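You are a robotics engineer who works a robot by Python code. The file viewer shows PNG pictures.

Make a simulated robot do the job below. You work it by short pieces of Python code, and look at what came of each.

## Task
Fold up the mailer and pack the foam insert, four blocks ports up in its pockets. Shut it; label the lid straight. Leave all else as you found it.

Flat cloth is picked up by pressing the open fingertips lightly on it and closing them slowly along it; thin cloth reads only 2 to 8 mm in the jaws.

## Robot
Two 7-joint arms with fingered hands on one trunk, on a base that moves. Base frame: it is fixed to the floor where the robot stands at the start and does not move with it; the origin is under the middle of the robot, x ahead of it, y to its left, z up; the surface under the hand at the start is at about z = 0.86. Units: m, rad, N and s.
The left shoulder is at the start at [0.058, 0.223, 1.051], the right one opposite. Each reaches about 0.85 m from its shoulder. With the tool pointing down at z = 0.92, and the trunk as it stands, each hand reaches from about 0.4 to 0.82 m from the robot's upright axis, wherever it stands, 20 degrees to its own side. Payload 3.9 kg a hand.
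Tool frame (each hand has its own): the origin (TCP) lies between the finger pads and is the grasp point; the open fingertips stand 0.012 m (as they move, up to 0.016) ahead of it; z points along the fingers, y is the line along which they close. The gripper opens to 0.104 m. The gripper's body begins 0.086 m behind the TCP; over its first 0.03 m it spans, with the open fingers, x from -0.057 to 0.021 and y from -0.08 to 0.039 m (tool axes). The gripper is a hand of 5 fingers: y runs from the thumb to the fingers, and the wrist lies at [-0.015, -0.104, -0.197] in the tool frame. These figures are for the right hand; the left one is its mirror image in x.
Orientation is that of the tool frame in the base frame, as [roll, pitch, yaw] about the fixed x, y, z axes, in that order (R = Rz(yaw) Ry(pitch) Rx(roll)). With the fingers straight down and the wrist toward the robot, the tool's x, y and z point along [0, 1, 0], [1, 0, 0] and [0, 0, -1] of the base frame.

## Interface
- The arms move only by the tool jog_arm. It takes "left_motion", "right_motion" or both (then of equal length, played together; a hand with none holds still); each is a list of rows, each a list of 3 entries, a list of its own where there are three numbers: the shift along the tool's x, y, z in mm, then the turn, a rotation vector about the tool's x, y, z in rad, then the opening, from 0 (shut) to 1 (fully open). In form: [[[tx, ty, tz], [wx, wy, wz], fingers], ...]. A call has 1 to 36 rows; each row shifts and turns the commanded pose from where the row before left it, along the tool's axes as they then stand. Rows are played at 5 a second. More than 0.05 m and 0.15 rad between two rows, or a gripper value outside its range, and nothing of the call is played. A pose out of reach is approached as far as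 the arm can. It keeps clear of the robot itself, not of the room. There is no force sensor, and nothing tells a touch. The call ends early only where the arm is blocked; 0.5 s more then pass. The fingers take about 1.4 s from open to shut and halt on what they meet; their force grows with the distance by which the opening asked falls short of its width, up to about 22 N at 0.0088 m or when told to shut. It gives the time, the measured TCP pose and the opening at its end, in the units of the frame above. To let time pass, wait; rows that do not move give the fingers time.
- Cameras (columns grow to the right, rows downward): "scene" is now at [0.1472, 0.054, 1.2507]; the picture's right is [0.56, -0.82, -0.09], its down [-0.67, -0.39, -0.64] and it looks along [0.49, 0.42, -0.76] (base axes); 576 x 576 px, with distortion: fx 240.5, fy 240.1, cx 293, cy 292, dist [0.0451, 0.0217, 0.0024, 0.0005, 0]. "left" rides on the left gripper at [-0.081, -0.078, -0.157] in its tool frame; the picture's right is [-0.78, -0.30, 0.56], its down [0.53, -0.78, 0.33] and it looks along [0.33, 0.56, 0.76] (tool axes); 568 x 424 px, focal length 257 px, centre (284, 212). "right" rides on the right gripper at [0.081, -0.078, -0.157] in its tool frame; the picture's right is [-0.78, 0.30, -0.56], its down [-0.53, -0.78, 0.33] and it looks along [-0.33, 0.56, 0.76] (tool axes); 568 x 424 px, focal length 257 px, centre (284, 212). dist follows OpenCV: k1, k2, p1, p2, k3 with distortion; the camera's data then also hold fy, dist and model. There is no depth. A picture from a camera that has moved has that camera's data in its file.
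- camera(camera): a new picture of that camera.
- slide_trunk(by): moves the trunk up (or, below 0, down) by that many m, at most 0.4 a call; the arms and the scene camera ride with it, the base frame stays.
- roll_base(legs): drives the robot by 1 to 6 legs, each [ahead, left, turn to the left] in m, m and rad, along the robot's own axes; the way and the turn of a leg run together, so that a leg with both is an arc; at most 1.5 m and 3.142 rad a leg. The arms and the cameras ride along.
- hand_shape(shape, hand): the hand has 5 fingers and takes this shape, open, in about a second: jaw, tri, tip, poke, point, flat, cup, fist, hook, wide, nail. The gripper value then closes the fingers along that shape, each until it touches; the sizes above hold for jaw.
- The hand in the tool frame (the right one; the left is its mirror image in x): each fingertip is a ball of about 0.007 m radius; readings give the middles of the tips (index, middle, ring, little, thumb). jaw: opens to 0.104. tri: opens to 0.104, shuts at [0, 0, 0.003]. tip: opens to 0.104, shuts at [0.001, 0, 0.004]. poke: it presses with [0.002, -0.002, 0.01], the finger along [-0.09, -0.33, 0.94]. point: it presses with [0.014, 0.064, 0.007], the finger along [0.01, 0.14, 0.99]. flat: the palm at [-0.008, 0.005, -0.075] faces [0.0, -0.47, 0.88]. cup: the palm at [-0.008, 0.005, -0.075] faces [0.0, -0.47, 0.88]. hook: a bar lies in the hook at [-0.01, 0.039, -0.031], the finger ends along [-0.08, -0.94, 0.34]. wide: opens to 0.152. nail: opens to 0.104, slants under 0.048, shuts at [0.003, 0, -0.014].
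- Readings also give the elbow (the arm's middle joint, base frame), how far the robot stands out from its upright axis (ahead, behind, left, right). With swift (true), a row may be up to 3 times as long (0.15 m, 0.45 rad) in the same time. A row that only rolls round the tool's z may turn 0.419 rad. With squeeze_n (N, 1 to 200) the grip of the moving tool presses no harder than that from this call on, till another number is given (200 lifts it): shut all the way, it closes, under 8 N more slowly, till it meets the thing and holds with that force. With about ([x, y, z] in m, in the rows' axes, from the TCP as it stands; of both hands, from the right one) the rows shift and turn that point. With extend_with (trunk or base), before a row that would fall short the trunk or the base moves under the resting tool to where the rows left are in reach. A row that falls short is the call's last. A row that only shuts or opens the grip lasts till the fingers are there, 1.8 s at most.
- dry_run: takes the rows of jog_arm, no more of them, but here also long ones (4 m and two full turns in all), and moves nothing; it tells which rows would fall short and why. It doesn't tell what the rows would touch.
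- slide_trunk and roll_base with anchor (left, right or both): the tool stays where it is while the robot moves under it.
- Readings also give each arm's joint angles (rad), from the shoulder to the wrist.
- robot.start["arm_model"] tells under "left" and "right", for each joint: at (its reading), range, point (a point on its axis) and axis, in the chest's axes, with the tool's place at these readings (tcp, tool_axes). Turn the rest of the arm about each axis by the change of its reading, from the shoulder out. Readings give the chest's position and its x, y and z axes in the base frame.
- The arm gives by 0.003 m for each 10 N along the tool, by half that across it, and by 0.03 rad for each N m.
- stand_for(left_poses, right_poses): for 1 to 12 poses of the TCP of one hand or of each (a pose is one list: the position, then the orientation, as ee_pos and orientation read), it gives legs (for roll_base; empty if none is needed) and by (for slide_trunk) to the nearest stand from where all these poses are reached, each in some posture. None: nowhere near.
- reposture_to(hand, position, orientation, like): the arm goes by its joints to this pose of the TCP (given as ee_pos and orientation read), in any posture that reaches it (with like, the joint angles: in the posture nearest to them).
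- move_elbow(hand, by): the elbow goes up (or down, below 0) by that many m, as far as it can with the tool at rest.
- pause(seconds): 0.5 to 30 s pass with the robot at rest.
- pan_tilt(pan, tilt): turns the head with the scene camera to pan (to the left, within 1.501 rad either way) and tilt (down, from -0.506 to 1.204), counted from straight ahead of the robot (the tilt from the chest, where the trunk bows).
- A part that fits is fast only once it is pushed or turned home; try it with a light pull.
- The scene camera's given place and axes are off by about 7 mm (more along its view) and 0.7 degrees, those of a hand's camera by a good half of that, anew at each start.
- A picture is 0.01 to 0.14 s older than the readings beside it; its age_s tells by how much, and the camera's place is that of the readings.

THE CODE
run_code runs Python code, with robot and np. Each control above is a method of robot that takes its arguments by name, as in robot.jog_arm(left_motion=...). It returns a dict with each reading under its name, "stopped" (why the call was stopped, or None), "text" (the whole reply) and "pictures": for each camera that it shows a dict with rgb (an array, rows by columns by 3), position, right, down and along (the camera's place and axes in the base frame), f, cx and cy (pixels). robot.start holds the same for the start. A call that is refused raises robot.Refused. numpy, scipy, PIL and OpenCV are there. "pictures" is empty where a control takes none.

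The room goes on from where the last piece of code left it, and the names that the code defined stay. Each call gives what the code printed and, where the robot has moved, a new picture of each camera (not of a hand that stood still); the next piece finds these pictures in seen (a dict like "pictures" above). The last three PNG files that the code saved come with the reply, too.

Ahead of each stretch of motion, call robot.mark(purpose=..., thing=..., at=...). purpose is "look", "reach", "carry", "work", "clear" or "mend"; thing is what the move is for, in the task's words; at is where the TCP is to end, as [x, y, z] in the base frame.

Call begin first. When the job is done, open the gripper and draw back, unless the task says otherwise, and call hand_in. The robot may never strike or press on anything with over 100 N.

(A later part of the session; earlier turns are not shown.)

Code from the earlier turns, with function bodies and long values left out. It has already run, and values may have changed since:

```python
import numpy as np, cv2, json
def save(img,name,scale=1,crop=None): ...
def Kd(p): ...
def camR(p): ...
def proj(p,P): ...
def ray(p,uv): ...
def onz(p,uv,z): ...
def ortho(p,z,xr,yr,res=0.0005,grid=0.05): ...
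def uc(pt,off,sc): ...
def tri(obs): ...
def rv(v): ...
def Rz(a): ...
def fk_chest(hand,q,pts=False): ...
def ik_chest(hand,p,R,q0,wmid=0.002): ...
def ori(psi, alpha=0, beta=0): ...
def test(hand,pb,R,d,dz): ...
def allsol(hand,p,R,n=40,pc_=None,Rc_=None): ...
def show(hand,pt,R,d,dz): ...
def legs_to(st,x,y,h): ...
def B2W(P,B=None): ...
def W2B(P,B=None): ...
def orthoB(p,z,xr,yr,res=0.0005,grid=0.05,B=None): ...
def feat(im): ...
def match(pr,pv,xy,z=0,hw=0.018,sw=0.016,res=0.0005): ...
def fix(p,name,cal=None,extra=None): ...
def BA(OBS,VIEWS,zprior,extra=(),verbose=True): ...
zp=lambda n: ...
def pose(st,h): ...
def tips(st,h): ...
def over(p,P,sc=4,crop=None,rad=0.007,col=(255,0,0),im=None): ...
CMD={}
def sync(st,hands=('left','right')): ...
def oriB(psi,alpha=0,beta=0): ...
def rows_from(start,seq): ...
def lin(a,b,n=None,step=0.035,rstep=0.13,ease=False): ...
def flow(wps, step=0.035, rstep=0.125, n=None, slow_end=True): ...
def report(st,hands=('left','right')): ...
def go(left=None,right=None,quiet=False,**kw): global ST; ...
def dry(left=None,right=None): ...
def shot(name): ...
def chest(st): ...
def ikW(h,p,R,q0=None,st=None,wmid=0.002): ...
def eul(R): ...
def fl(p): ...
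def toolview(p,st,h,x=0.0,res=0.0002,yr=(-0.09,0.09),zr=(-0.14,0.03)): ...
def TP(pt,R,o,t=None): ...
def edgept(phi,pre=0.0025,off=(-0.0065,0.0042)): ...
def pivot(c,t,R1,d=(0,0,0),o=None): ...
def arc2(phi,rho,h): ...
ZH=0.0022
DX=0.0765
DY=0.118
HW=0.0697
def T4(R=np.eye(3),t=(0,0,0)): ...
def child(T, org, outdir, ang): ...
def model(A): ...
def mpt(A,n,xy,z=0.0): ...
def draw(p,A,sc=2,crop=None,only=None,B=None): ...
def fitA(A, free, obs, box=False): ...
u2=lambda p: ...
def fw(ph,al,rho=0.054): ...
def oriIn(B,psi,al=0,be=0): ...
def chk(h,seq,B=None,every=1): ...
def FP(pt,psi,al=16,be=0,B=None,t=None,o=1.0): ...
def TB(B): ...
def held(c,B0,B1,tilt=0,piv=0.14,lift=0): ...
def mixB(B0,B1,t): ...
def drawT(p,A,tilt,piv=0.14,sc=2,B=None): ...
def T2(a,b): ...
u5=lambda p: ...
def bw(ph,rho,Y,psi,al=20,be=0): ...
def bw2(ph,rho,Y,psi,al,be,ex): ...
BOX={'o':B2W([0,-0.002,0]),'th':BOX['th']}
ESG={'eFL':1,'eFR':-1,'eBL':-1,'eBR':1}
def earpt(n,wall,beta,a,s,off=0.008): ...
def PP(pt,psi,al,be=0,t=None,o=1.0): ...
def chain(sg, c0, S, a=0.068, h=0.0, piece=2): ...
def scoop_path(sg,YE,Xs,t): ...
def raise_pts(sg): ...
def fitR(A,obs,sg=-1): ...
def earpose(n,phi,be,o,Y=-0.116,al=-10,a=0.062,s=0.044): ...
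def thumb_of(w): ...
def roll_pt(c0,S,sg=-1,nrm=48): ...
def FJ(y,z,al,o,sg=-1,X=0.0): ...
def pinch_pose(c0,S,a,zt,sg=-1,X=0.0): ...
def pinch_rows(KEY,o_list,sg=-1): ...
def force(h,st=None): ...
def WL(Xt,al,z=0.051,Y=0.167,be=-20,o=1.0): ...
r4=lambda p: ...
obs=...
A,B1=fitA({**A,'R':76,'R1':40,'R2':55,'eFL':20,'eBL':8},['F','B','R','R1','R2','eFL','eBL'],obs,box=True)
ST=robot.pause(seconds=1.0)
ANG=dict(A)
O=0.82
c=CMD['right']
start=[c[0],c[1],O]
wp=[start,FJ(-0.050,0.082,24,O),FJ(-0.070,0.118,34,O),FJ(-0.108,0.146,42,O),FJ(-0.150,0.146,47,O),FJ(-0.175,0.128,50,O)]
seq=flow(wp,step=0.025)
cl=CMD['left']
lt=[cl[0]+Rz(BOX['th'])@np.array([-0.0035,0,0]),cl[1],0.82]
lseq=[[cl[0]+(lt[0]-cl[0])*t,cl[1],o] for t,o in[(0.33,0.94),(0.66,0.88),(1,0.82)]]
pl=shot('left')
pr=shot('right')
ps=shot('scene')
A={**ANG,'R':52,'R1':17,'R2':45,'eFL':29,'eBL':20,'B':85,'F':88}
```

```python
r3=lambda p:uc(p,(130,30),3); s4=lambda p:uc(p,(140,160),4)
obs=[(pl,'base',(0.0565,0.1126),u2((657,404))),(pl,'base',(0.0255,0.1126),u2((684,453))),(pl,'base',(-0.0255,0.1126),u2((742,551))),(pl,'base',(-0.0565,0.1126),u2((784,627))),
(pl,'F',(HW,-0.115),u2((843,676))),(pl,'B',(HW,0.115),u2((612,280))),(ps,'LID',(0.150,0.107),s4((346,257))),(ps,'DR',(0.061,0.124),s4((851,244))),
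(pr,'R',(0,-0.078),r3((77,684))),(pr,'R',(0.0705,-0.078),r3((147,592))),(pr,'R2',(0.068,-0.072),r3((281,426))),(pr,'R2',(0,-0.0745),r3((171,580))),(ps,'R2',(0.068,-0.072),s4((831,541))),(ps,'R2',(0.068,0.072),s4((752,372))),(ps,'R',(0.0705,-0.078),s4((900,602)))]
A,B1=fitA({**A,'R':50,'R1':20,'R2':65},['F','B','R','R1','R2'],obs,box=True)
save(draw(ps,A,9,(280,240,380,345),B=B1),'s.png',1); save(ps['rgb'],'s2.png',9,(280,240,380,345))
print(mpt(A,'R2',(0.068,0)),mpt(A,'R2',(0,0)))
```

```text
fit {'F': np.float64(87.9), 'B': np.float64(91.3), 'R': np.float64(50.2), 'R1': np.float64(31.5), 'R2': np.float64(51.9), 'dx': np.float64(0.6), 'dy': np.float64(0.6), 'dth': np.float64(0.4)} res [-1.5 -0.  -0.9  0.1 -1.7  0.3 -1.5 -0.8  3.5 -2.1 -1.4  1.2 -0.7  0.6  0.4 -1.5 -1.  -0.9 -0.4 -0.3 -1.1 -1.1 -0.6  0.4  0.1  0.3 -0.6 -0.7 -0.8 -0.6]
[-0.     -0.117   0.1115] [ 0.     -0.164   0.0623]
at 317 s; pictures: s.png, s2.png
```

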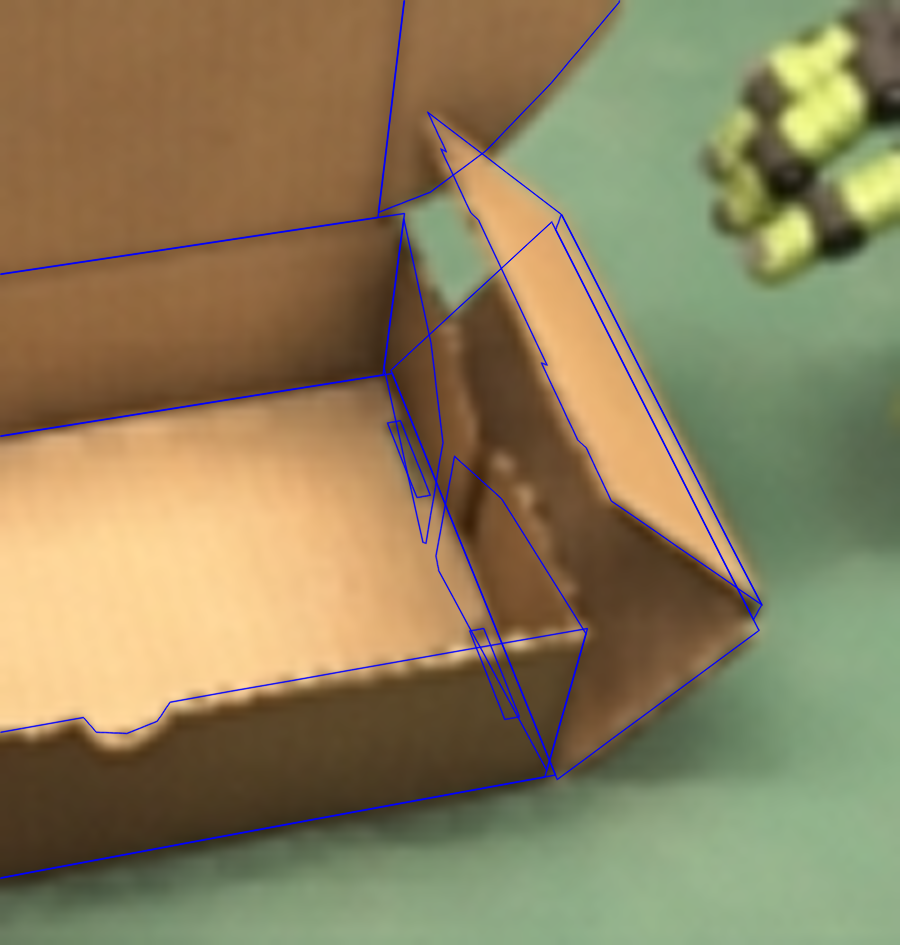

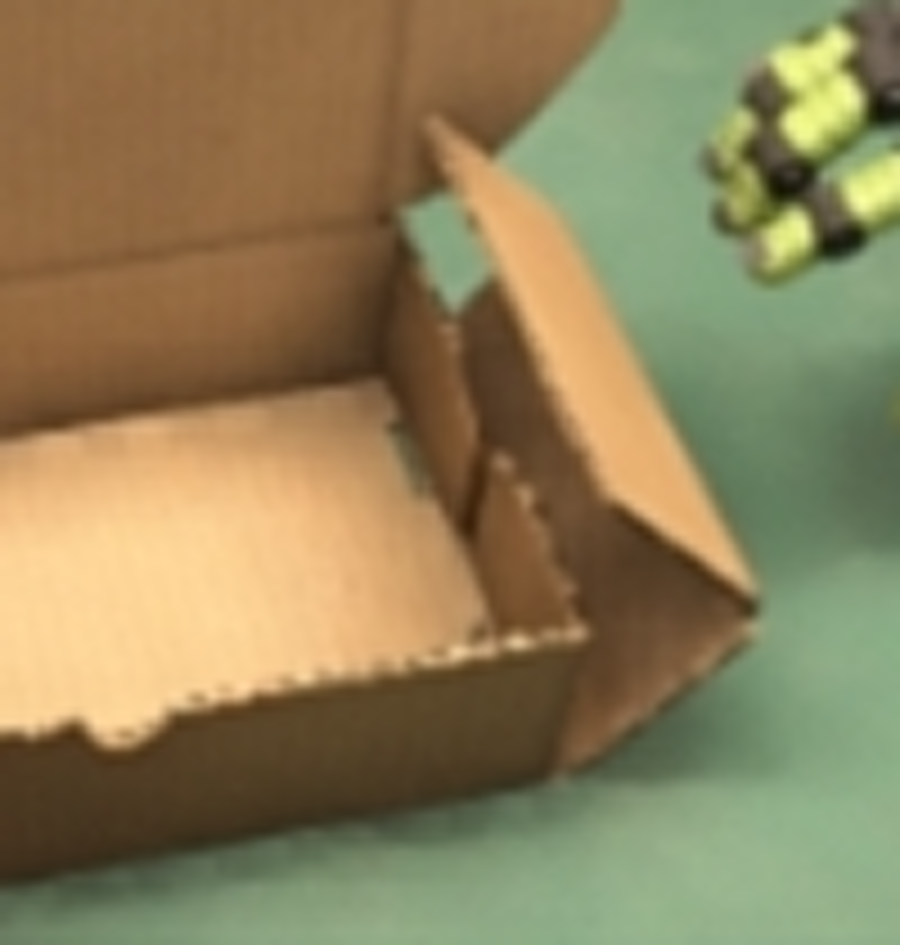

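```python
BOX.update(B1); ANG={**A,'eFR':89,'eBR':89}
def hook_pose(c0,S,a,o,gap=0.0095,sg=-1,almax=48):
    f=chain(sg,c0,S,a,0.0082); D=0.0155+0.104*o; best=almax
    for al in np.arange(almax,0,-0.25):
        t=f+D*np.array([sg*np.cos(np.radians(al)),-np.sin(np.radians(al))])
        dist=(sg*t[0]-DY)*np.sin(np.radians(c0))-(t[1]-ZH)*np.cos(np.radians(c0))
        best=al
        if dist>=gap: break
    print((c0,S),f,t,best,round(dist,4)); return FJ(f[0],f[1],best,o,sg)
O=0.5
W=[hook_pose(50,84,0.050,O),hook_pose(60,92,0.0495,O),hook_pose(70,99,0.049,O),hook_pose(79,105,0.0483,O,0.0088),hook_pose(87,112,0.0475,O,0.0082)]
f=chain(-1,50,84,0.050,0.018)
pre=flow([CMD['right'][:2]+[O],FJ(f[0],f[1],48,O),W[0]],n=5)
seq=flow(W,step=0.013)
KEY=np.array([(87,112,0.0475,thumb_of(W[-1])[2]),(88,125,0.0465,0.033),(88.5,140,0.0455,0.032),(89,155,0.0445,0.030),(89.5,168,0.0435,0.028),(90,177,0.043,0.027)])
ol=[0.455,0.415,0.375,0.335,0.295,0.255,0.215,0.175,0.135,0.095]
rows=pinch_rows(KEY,ol)
for w in rows: w[2]-=0.015
robot.mark(purpose='work',thing='right inner wall of the mailer',at=list(map(float,rows[-1][0])))
ok=go(right=pre+seq)
print(force('right'),W2B(tips(ST,'right')))
pl=shot('left'); pr=shot('right'); ps=shot('scene')
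A={**ANG,'R':87,'R1':40,'R2':72}
save(draw(pl,A,2),'l.png',1); save(draw(pr,A,3,(130,30,430,380),only=['R','F','base']),'r.png',1)
save(draw(ps,A,9,(280,240,380,345),only=['R','F']),'s.png',1)
```

```text
(50, 84) [-0.1343  0.1039] [-0.1794  0.0537] 48.0 0.014
(60, 92) [-0.1117  0.0995] [-0.1569  0.0493] 48.0 0.0101
(70, 99) [-0.0926  0.0911] [-0.1451  0.0486] 39.0 0.0096
(79, 105) [-0.0787  0.0807] [-0.135   0.0435] 33.5 0.0088
(87, 112) [-0.0693  0.0685] [-0.1281  0.0353] 29.5 0.0083
[ 87.6767 120.797    0.0468   0.0342] al 25.3 o 0.455 [-0.011  -0.1006  0.051 ]
[ 88.1078 128.2331   0.0463   0.0328] al 22.2 o 0.415 [-0.011  -0.1013  0.0474]
[ 88.3271 134.812    0.0458   0.0323] al 18.9 o 0.375 [-0.011  -0.1024  0.0448]
[ 88.5401 141.203    0.0454   0.0318] al 15.9 o 0.335 [-0.011  -0.1036  0.0425]
[ 88.7469 147.406    0.045    0.031 ] al 13.6 o 0.295 [-0.011  -0.1051  0.0402]
[ 88.9474 153.4211   0.0446   0.0302] al 11.5 o 0.255 [-0.011  -0.1067  0.0382]
[ 89.1667 159.3333   0.0442   0.0293] al 10.0 o 0.215 [-0.011  -0.1084  0.0365]
[ 89.386  165.0351   0.0437   0.0285] al 9.0 o 0.175 [-0.011  -0.1102  0.035 ]
[ 89.6491 170.6842   0.0434   0.0277] al 8.2 o 0.135 [-0.011  -0.112   0.0338]
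[ 89.9624 176.3233   0.043    0.0271] al 7.7 o 0.095 [-0.011  -0.1139  0.0328]
right tcpB [-0.009  -0.1005  0.0544] err mm [ 2.  -0.1 -1.1] rot [0.001 0.002 0.003] open 0.053 idx [-0.0144 -0.069   0.0681] thb [-0.0091 -0.1294  0.0344] q [ 1.52  0.68 -1.79  1.28 -0.31  1.09  1.44]
[13.6 -1.9 -4.6] [[-0.0144 -0.069   0.0681]
 [ 0.0023 -0.0705  0.067 ]
 [ 0.0178 -0.0704  0.0715]
 [ 0.0339 -0.0753  0.083 ]
 [-0.0091 -0.1294  0.0344]]
at 320 s; pictures: scene, right, left, l.png, r.png, s.png
```

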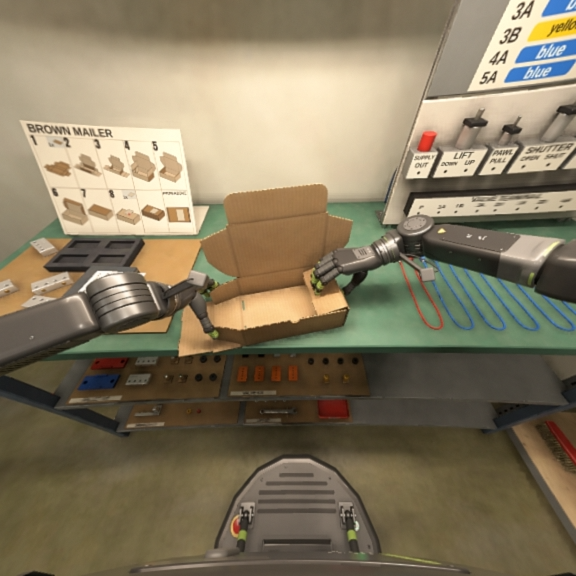

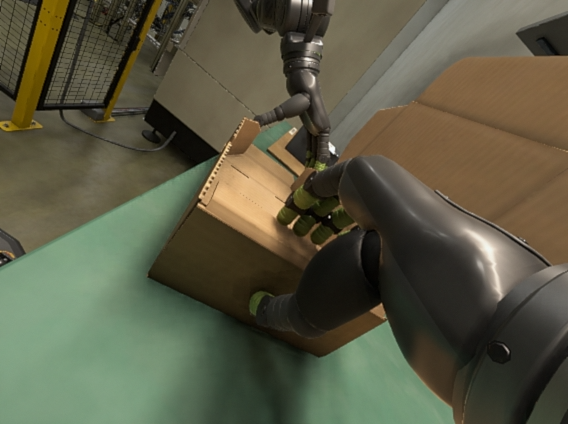

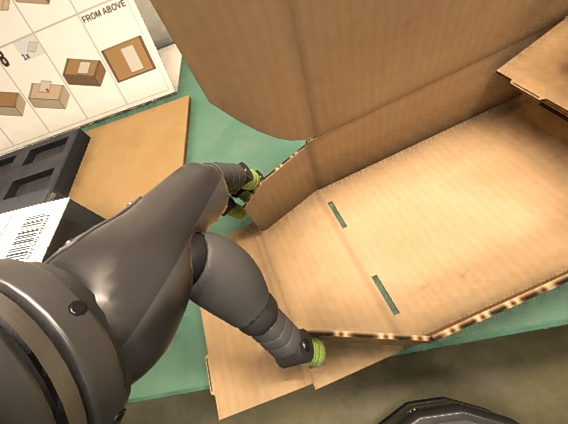

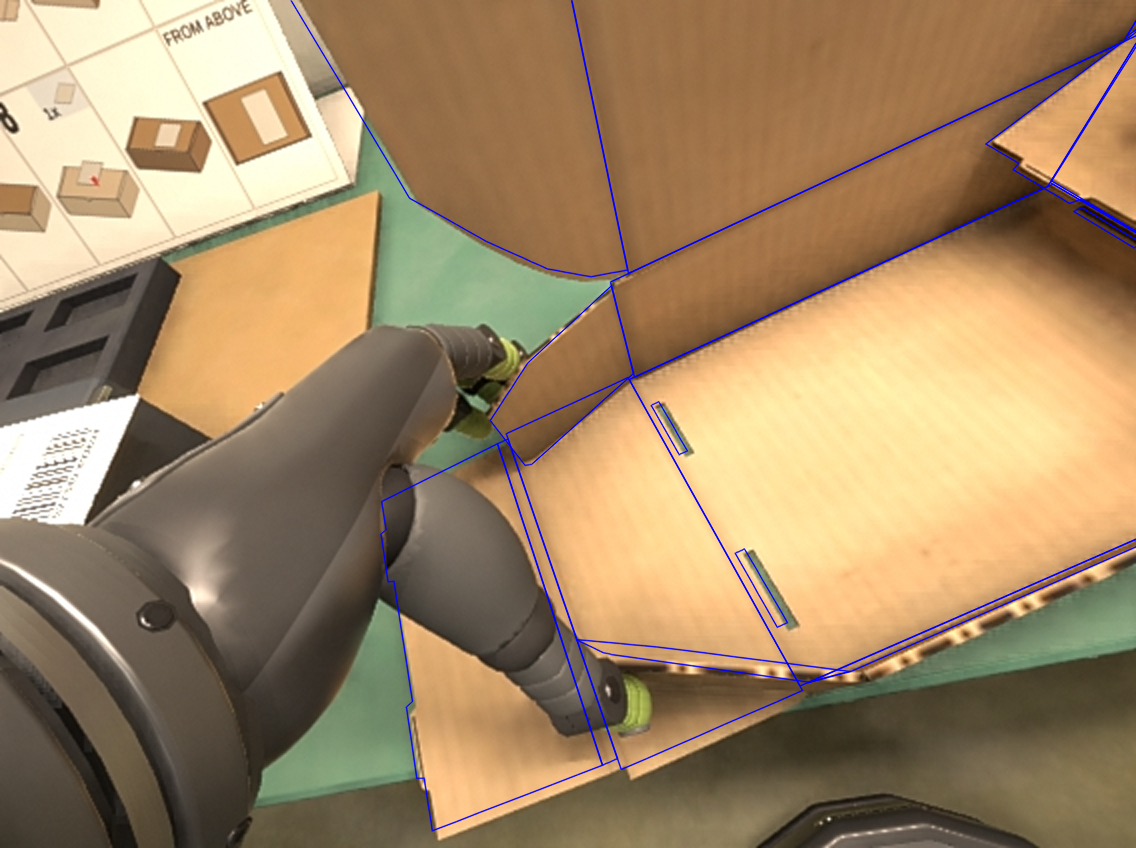

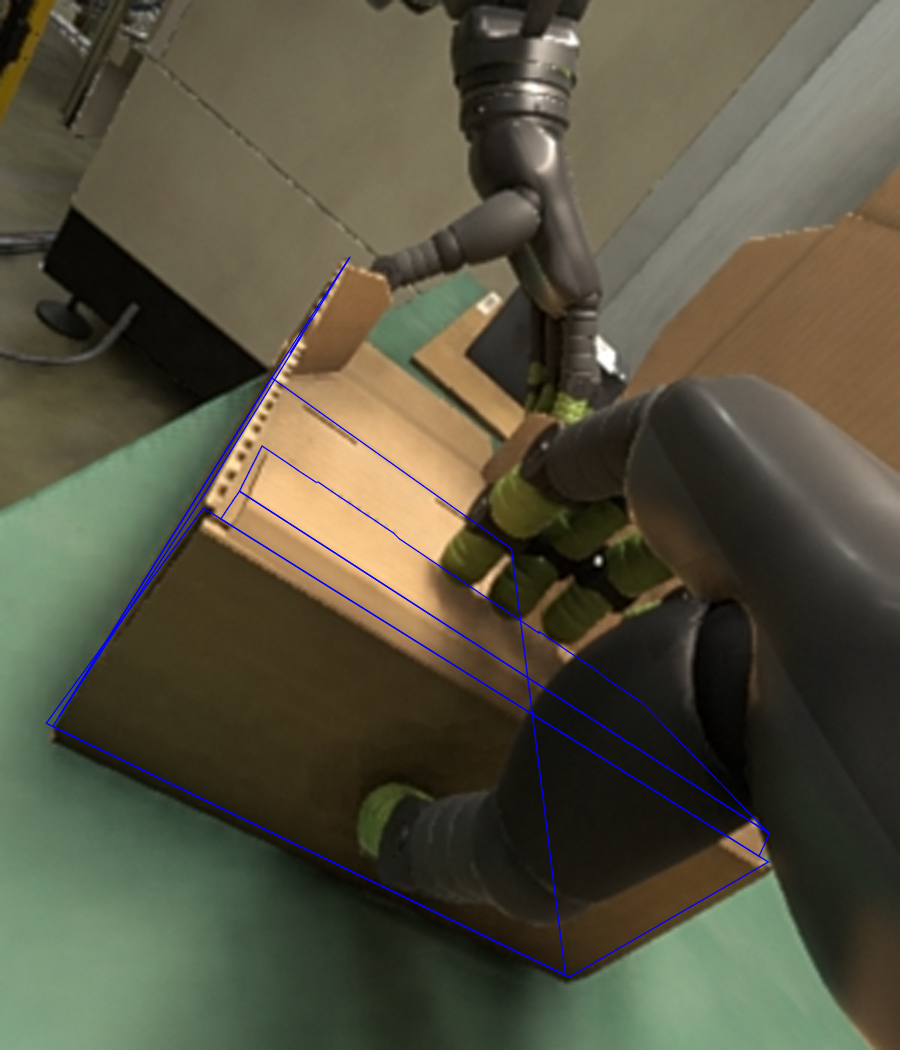

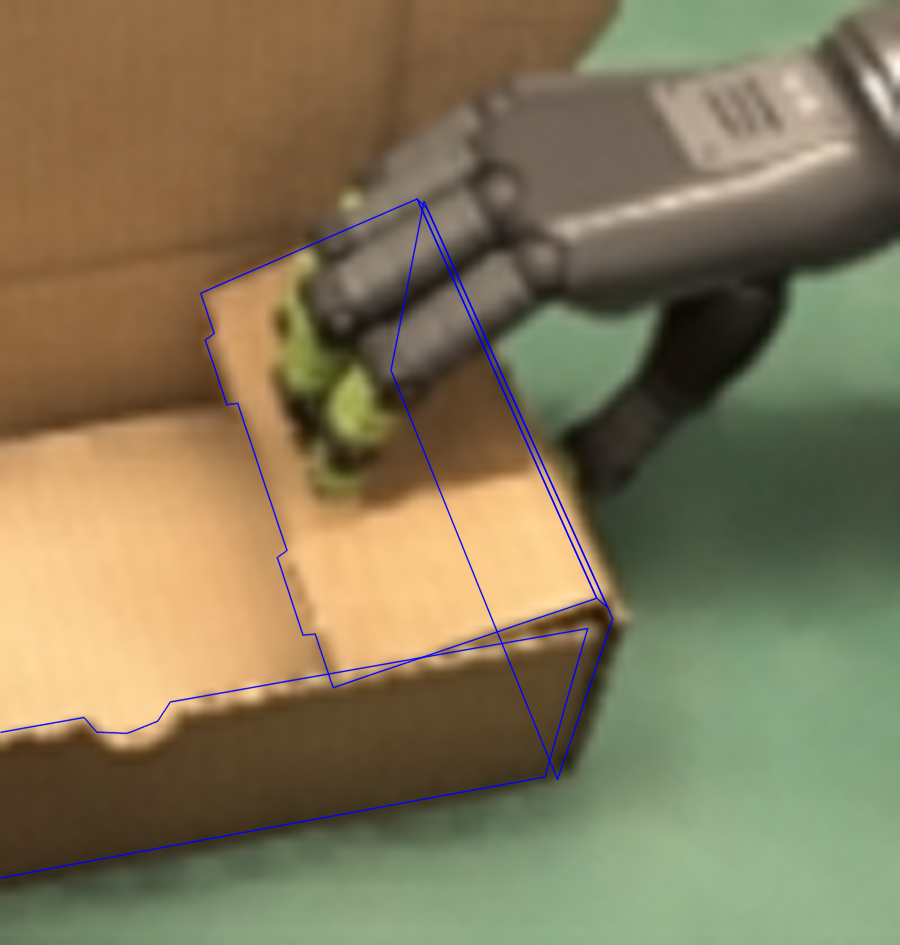

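```python
BOX['o']=B2W((-0.0005,-0.002,0))
rows=pinch_rows(KEY,ol)
for w in rows: w[2]-=0.015
ok=go(right=rows[:5])
f=force('right'); print(f,W2B(tips(ST,'right')))
if ok and f[2]<15 and ST['right_opening']<0.036:
    go(right=rows[5:]); print(force('right'),W2B(tips(ST,'right')))
pl=shot('left'); pr=shot('right'); ps=shot('scene')
A={**ANG,'R':90,'R1':87,'R2':90}
save(draw(pl,A,2,only=['R','slot']),'l.png',1); save(draw(pr,A,3,(130,30,430,380),only=['R','F']),'r.png',1)
save(ps['rgb'],'s.png',9,(280,240,380,345))
```

```text
[ 87.6767 120.797    0.0468   0.0342] al 25.3 o 0.455 [-0.011  -0.1006  0.051 ]
[ 88.1078 128.2331   0.0463   0.0328] al 22.2 o 0.415 [-0.011  -0.1013  0.0474]
[ 88.3271 134.812    0.0458   0.0323] al 18.9 o 0.375 [-0.011  -0.1024  0.0448]
[ 88.5401 141.203    0.0454   0.0318] al 15.9 o 0.335 [-0.011  -0.1036  0.0425]
[ 88.7469 147.406    0.045    0.031 ] al 13.6 o 0.295 [-0.011  -0.1051  0.0402]
[ 88.9474 153.4211   0.0446   0.0302] al 11.5 o 0.255 [-0.011  -0.1067  0.0382]
[ 89.1667 159.3333   0.0442   0.0293] al 10.0 o 0.215 [-0.011  -0.1084  0.0365]
[ 89.386  165.0351   0.0437   0.0285] al 9.0 o 0.175 [-0.011  -0.1102  0.035 ]
[ 89.6491 170.6842   0.0434   0.0277] al 8.2 o 0.135 [-0.011  -0.112   0.0338]
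[ 89.9624 176.3233   0.043    0.0271] al 7.7 o 0.095 [-0.011  -0.1139  0.0328]
right tcpB [-0.0103 -0.1056  0.0405] err mm [ 0.7 -0.5  0.3] rot [0.001 0.001 0.002] open 0.0343 idx [-0.0162 -0.0821  0.0415] thb [-0.0108 -0.1272  0.0329] q [ 1.68  0.64 -1.94  1.36 -0.5   0.99  1.62]
[ 4.9 -3.2  0.6] [[-0.0162 -0.0821  0.0415]
 [ 0.001  -0.082   0.0423]
 [ 0.017  -0.0831  0.0459]
 [ 0.0318 -0.0867  0.0594]
 [-0.0108 -0.1272  0.0329]]
right tcpB [-0.0103 -0.1107  0.0341] err mm [0.7 3.3 1.3] rot [0.004 0.003 0.002] open 0.0133 idx [-0.0161 -0.0997  0.0328] thb [-0.0104 -0.1181  0.0326] q [ 1.73  0.61 -2.    1.38 -0.57  0.97  1.68]
[ 4.5 22.2  6. ] [[-0.0161 -0.0997  0.0328]
 [ 0.0005 -0.0972  0.0326]
 [ 0.0171 -0.0957  0.0375]
 [ 0.0329 -0.0977  0.0481]
 [-0.0104 -0.1181  0.0326]]
at 324 s; pictures: scene, right, l.png, r.png, s.png
```

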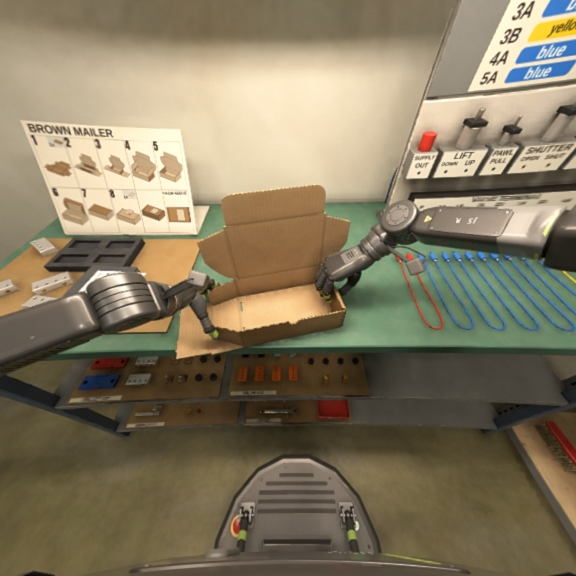

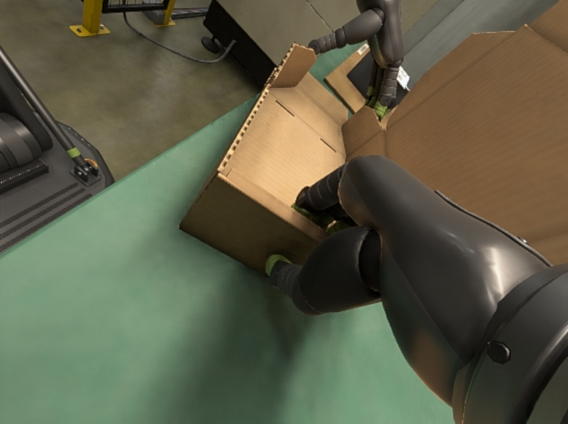

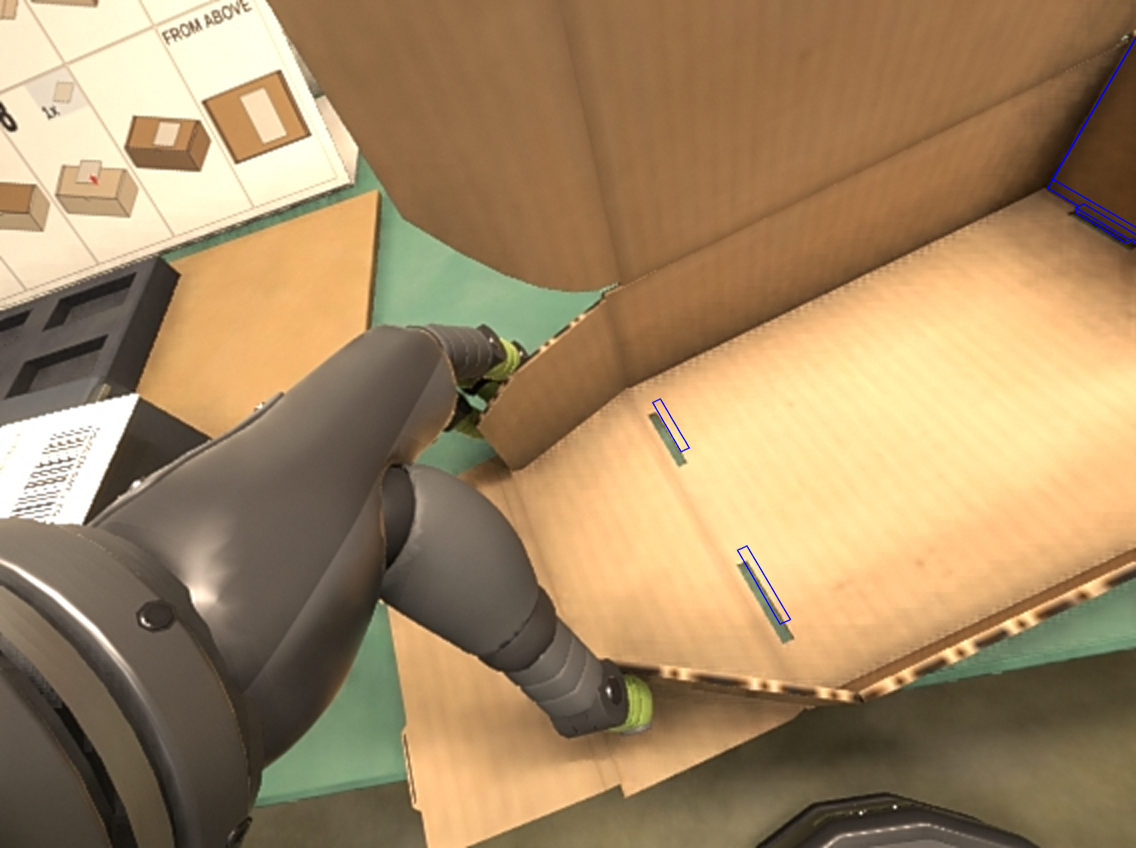

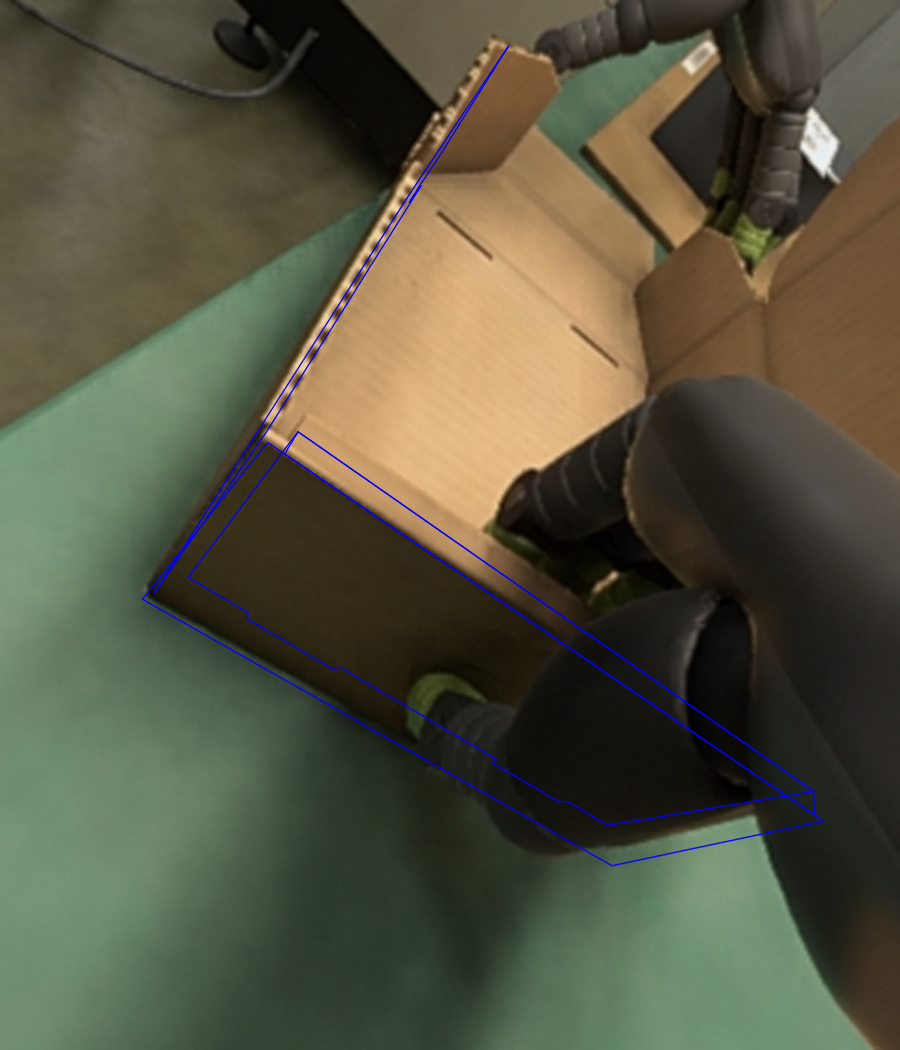

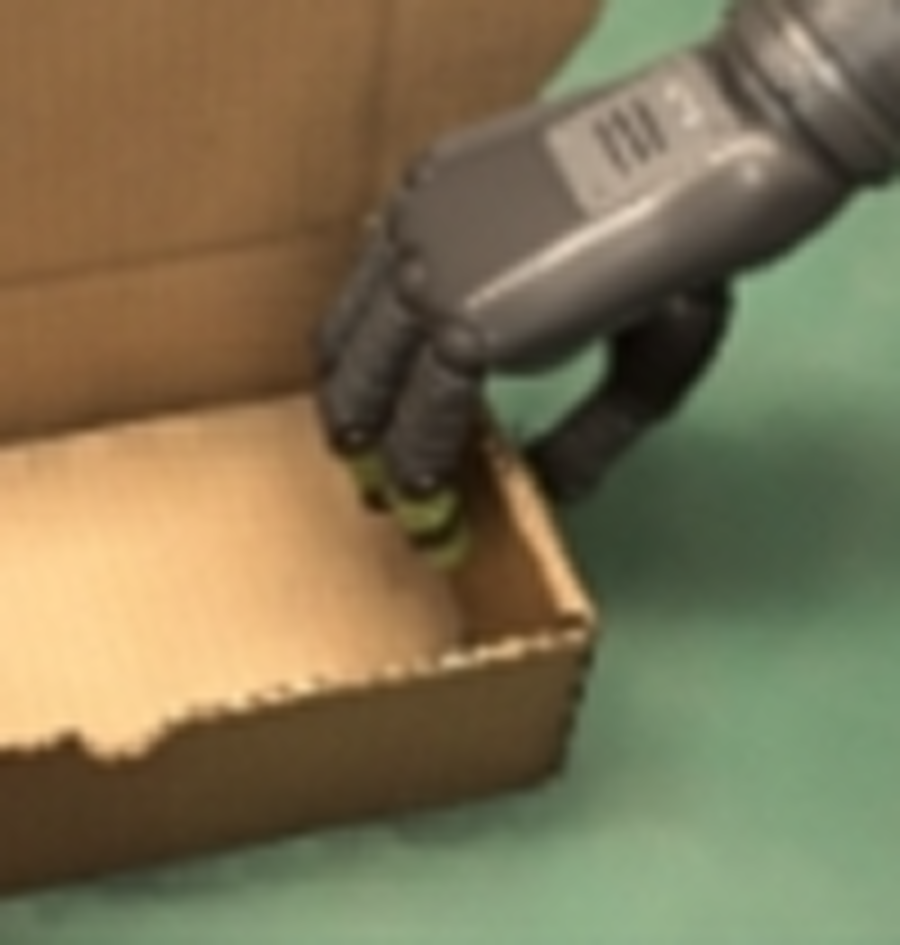

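```python
print(ST['text'][:700])
save(pl['rgb'],'l0.png',10,(500,70,568,140))
c=CMD['right']
go(right=[[c[0],c[1],0.0]])
print(ST['text'][:300]); print(force('right'),W2B(tips(ST,'right')))
pl=shot('left'); pr=shot('right'); ps=shot('scene')
save(pl['rgb'],'l.png',10,(500,70,568,140)); save(pr['rgb'],'r.png',6,(170,140,340,300))
```

```text
time: 323.7
left_ee_pos: [0.4011, 0.0617, 0.8986]
left_orientation: [-3.141, 0.347, 1.974]
left_opening: 0.1201
left_shape: wide
left_fingertips: [[-0.0061, 0.0687, -0.0029], [0.0107, 0.0672, -0.0012], [0.0269, 0.0624, -0.0016], [0.0427, 0.0587, -0.021], [-0.0009, -0.0677, -0.0028]]
left_joint angles: [1.04, 1.091, -1.171, 2.236, 0.728, -1.154, 1.471]
left_elbow: [0.0564, 0.3067, 1.0669]
right_ee_pos: [0.5075, -0.2011, 0.8941]
right_orientation: [3.003, -0.003, -2.7]
right_opening: 0.0133
right_shape: jaw
right_fingertips: [[0.0058, 0.0107, 0.0028], [-0.0109, 0.0131, 0.0033], [-0.0274, 0.0153, -0.0014], [-0.0432, 0.0147, -0.0122], [0.0001, -0.0076, 0.0005]]
right_joint angles: [1.726, 0.611,
right tcpB [-0.0107 -0.111   0.0345] err mm [0.3 2.9 1.7] rot [0.004 0.005 0.003] open 0.0113 idx [-0.0152 -0.0996  0.0332] thb [-0.0108 -0.1166  0.0327] q [ 1.73  0.61 -2.    1.38 -0.57  0.97  1.68]
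time: 324.4
left_ee_pos: [0.4011, 0.0617, 0.8987]
left_orientation: [-3.141, 0.347, 1.974]
left_opening: 0.1205
left_shape: wide
left_fingertips: [[-0.0061, 0.0687, -0.0029], [0.0107, 0.0672, -0.0012], [0.0269, 0.0624, -0.0016], [0.0427, 0.0587, -0.021], [-0.0009, -0.0677, -0.0028]]
left_joint angle
[ 1.9 19.9  7.2] [[-0.0152 -0.0996  0.0332]
 [ 0.0001 -0.0976  0.033 ]
 [ 0.0165 -0.0983  0.0375]
 [ 0.0317 -0.0969  0.0495]
 [-0.0108 -0.1166  0.0327]]
at 324 s; pictures: scene, l0.png, l.png, r.png
```

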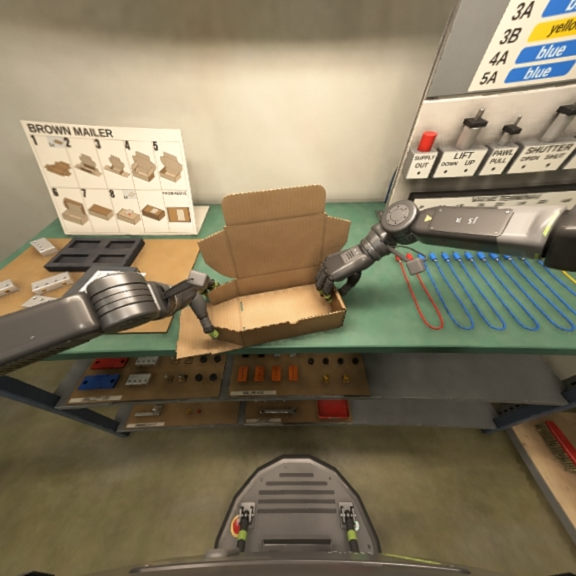

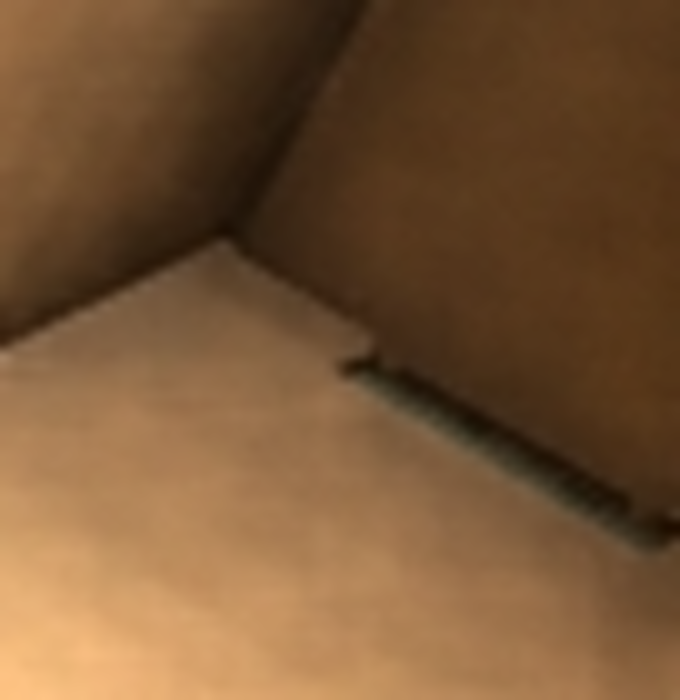

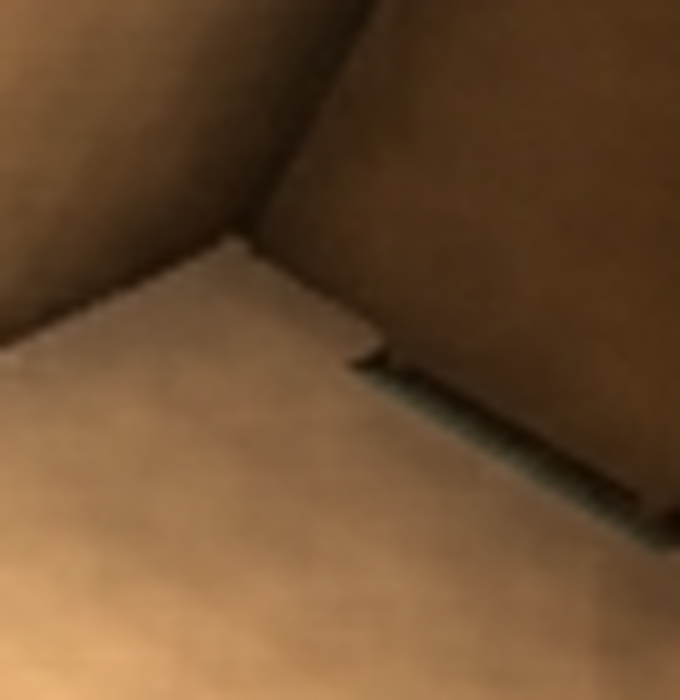

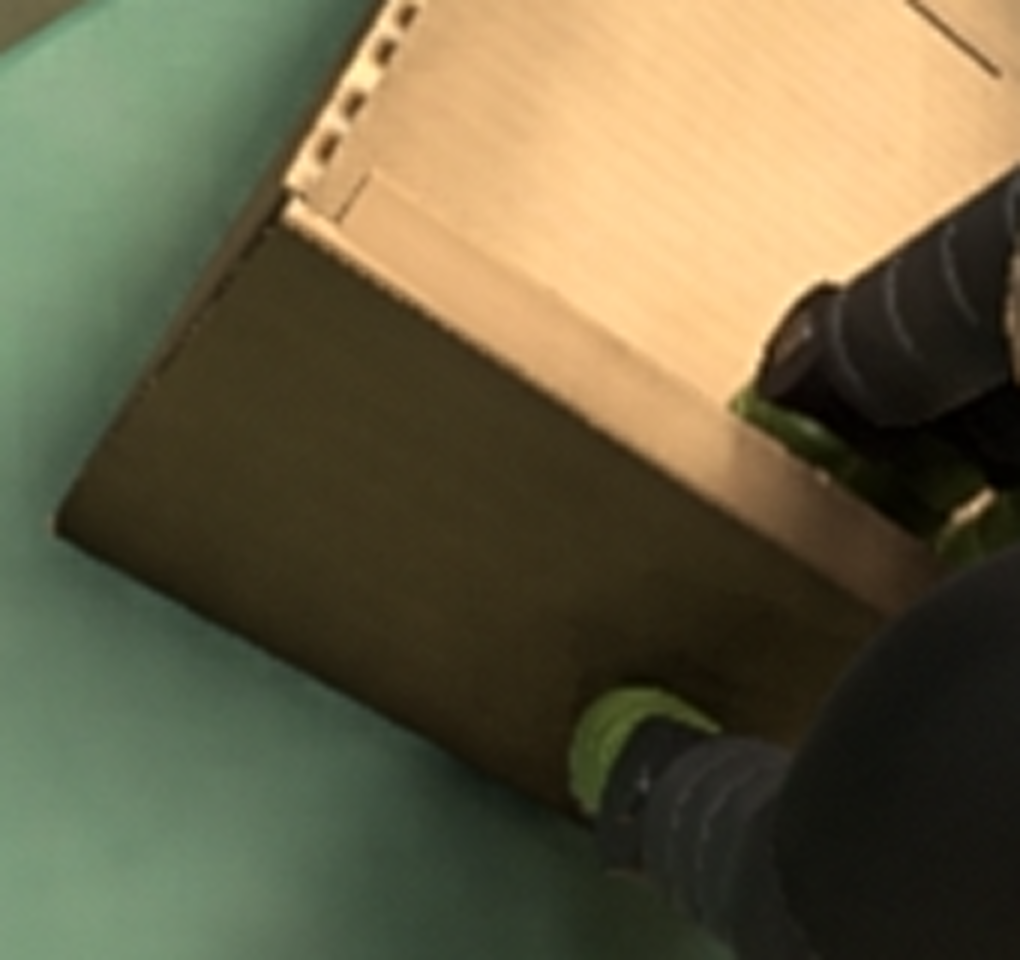

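```python
print(ST['text'][-900:])
r6=lambda p:uc(p,(170,140),6); l10=lambda p:uc(p,(500,70),10)
save(pl['rgb'],'l.png',2); save(pr['rgb'],'r.png',3,(130,30,430,380))
```

```text
0587, -0.021], [-0.0009, -0.0677, -0.0028]]
left_joint angles: [1.04, 1.091, -1.171, 2.234, 0.728, -1.154, 1.471]
left_elbow: [0.0564, 0.3067, 1.0669]
right_ee_pos: [0.5073, -0.2016, 0.8945]
right_orientation: [3.003, -0.005, -2.699]
right_opening: 0.0113
right_shape: jaw
right_fingertips: [[0.0044, 0.0112, 0.0029], [-0.0109, 0.0131, 0.0033], [-0.0272, 0.013, -0.0014], [-0.0424, 0.016, -0.0131], [0.0001, -0.0058, 0.001]]
right_joint angles: [1.726, 0.611, -1.998, 1.381, -0.571, 0.97, 1.684]
right_elbow: [0.3985, -0.5376, 1.1716]
right joints allow a turn about the tool's z of: [0.873, -5.236]
trunk travel left (down, up): [-0.271, 0.121]
robot x, y, heading: [0.0105, -0.2227, 0.232]
stands out: [0.582, 0.383, 0.577, 0.473]
chest position: [-0.0037, -0.2251, 1.1569]
chest axes: [[0.9712, 0.232, -0.0541], [-0.2324, 0.9726, -0.0008], [0.0524, 0.0134, 0.9985]]
head pan, tilt: [-0.002, 0.799]
at 324 s; pictures: l.png, r.png
```

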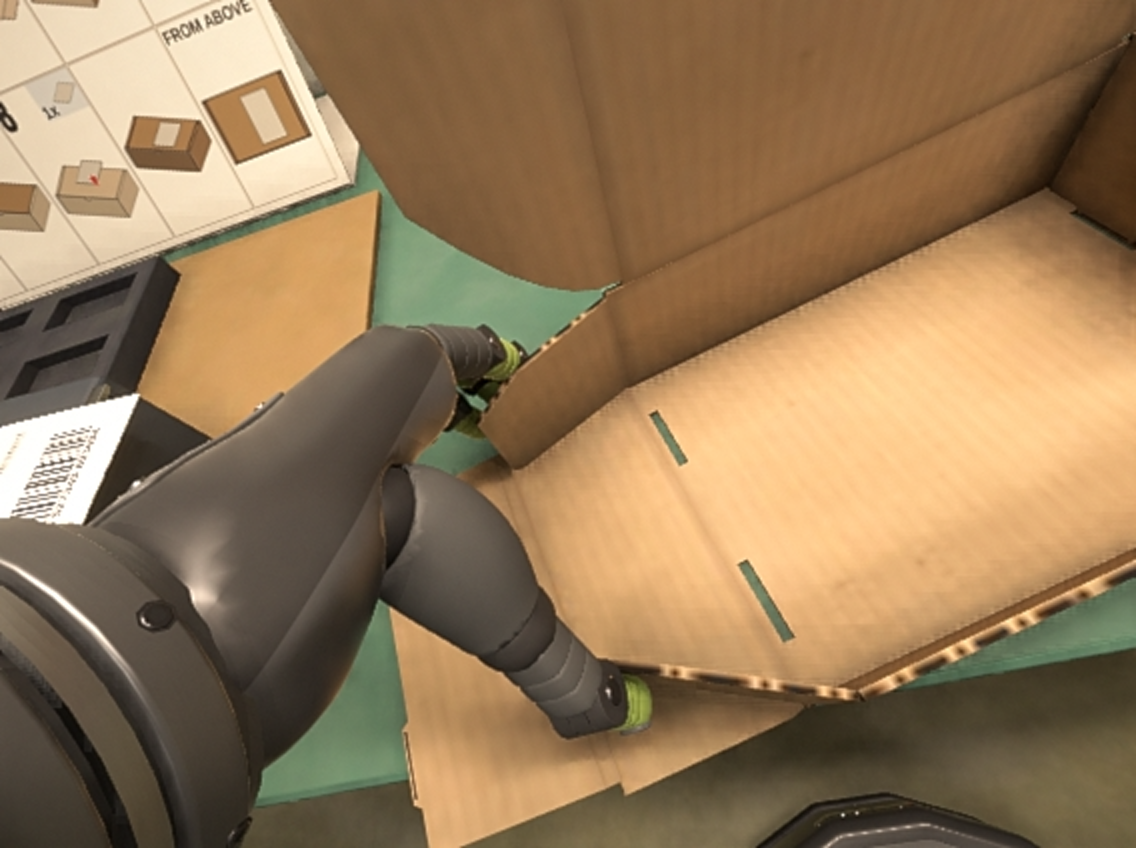

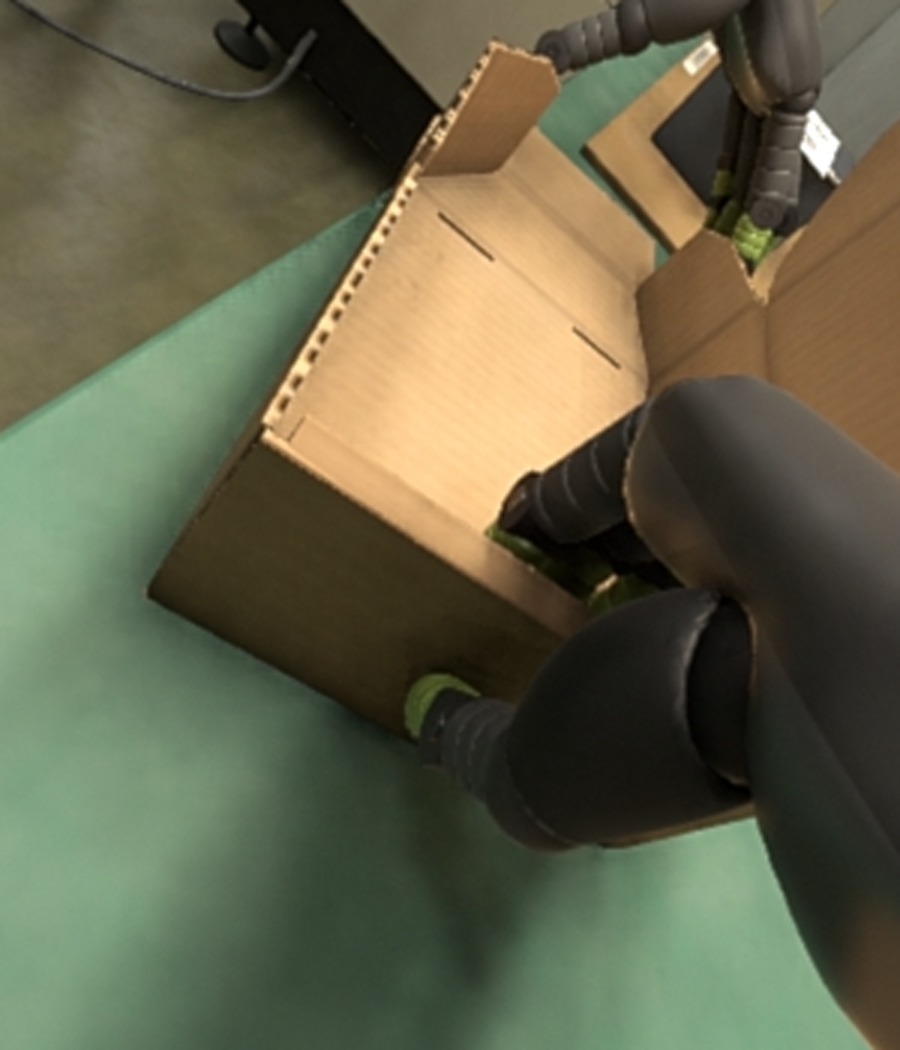

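```python
c=CMD['right']
t1=[B2W((-0.011,-0.1115,0.0300)),oriB(90,3.5),0.0]; t2=[B2W((-0.011,-0.1115,0.0265)),oriB(90,0),0.0]
robot.mark(purpose='work',thing='tabs of the right inner wall',at=list(map(float,t2[0])))
go(right=[t1,t2,t2])
print(force('right'),W2B(tips(ST,'right')))
pl2=shot('left'); pr2=shot('right'); ps=shot('scene')
save(np.concatenate([pl['rgb'][0:140,480:568],pl2['rgb'][0:140,480:568]],1),'l.png',7); save(pr2['rgb'],'r.png',6,(170,140,340,300))
```

```text
right tcpB [-0.0105 -0.1109  0.0333] err mm [0.5 0.6 6.8] rot [ 0.005 -0.008 -0.002] open 0.0119 idx [-0.0157 -0.1003  0.0305] thb [-0.01   -0.1191  0.0324] q [ 1.8   0.56 -2.07  1.42 -0.66  0.92  1.8 ]
[ 3.3  4.1 22.7] [[-0.0157 -0.1003  0.0305]
 [ 0.0005 -0.0993  0.0312]
 [ 0.0159 -0.0975  0.0345]
 [ 0.03   -0.0975  0.0454]
 [-0.01   -0.1191  0.0324]]
at 325 s; pictures: scene, right, l.png, r.png
```

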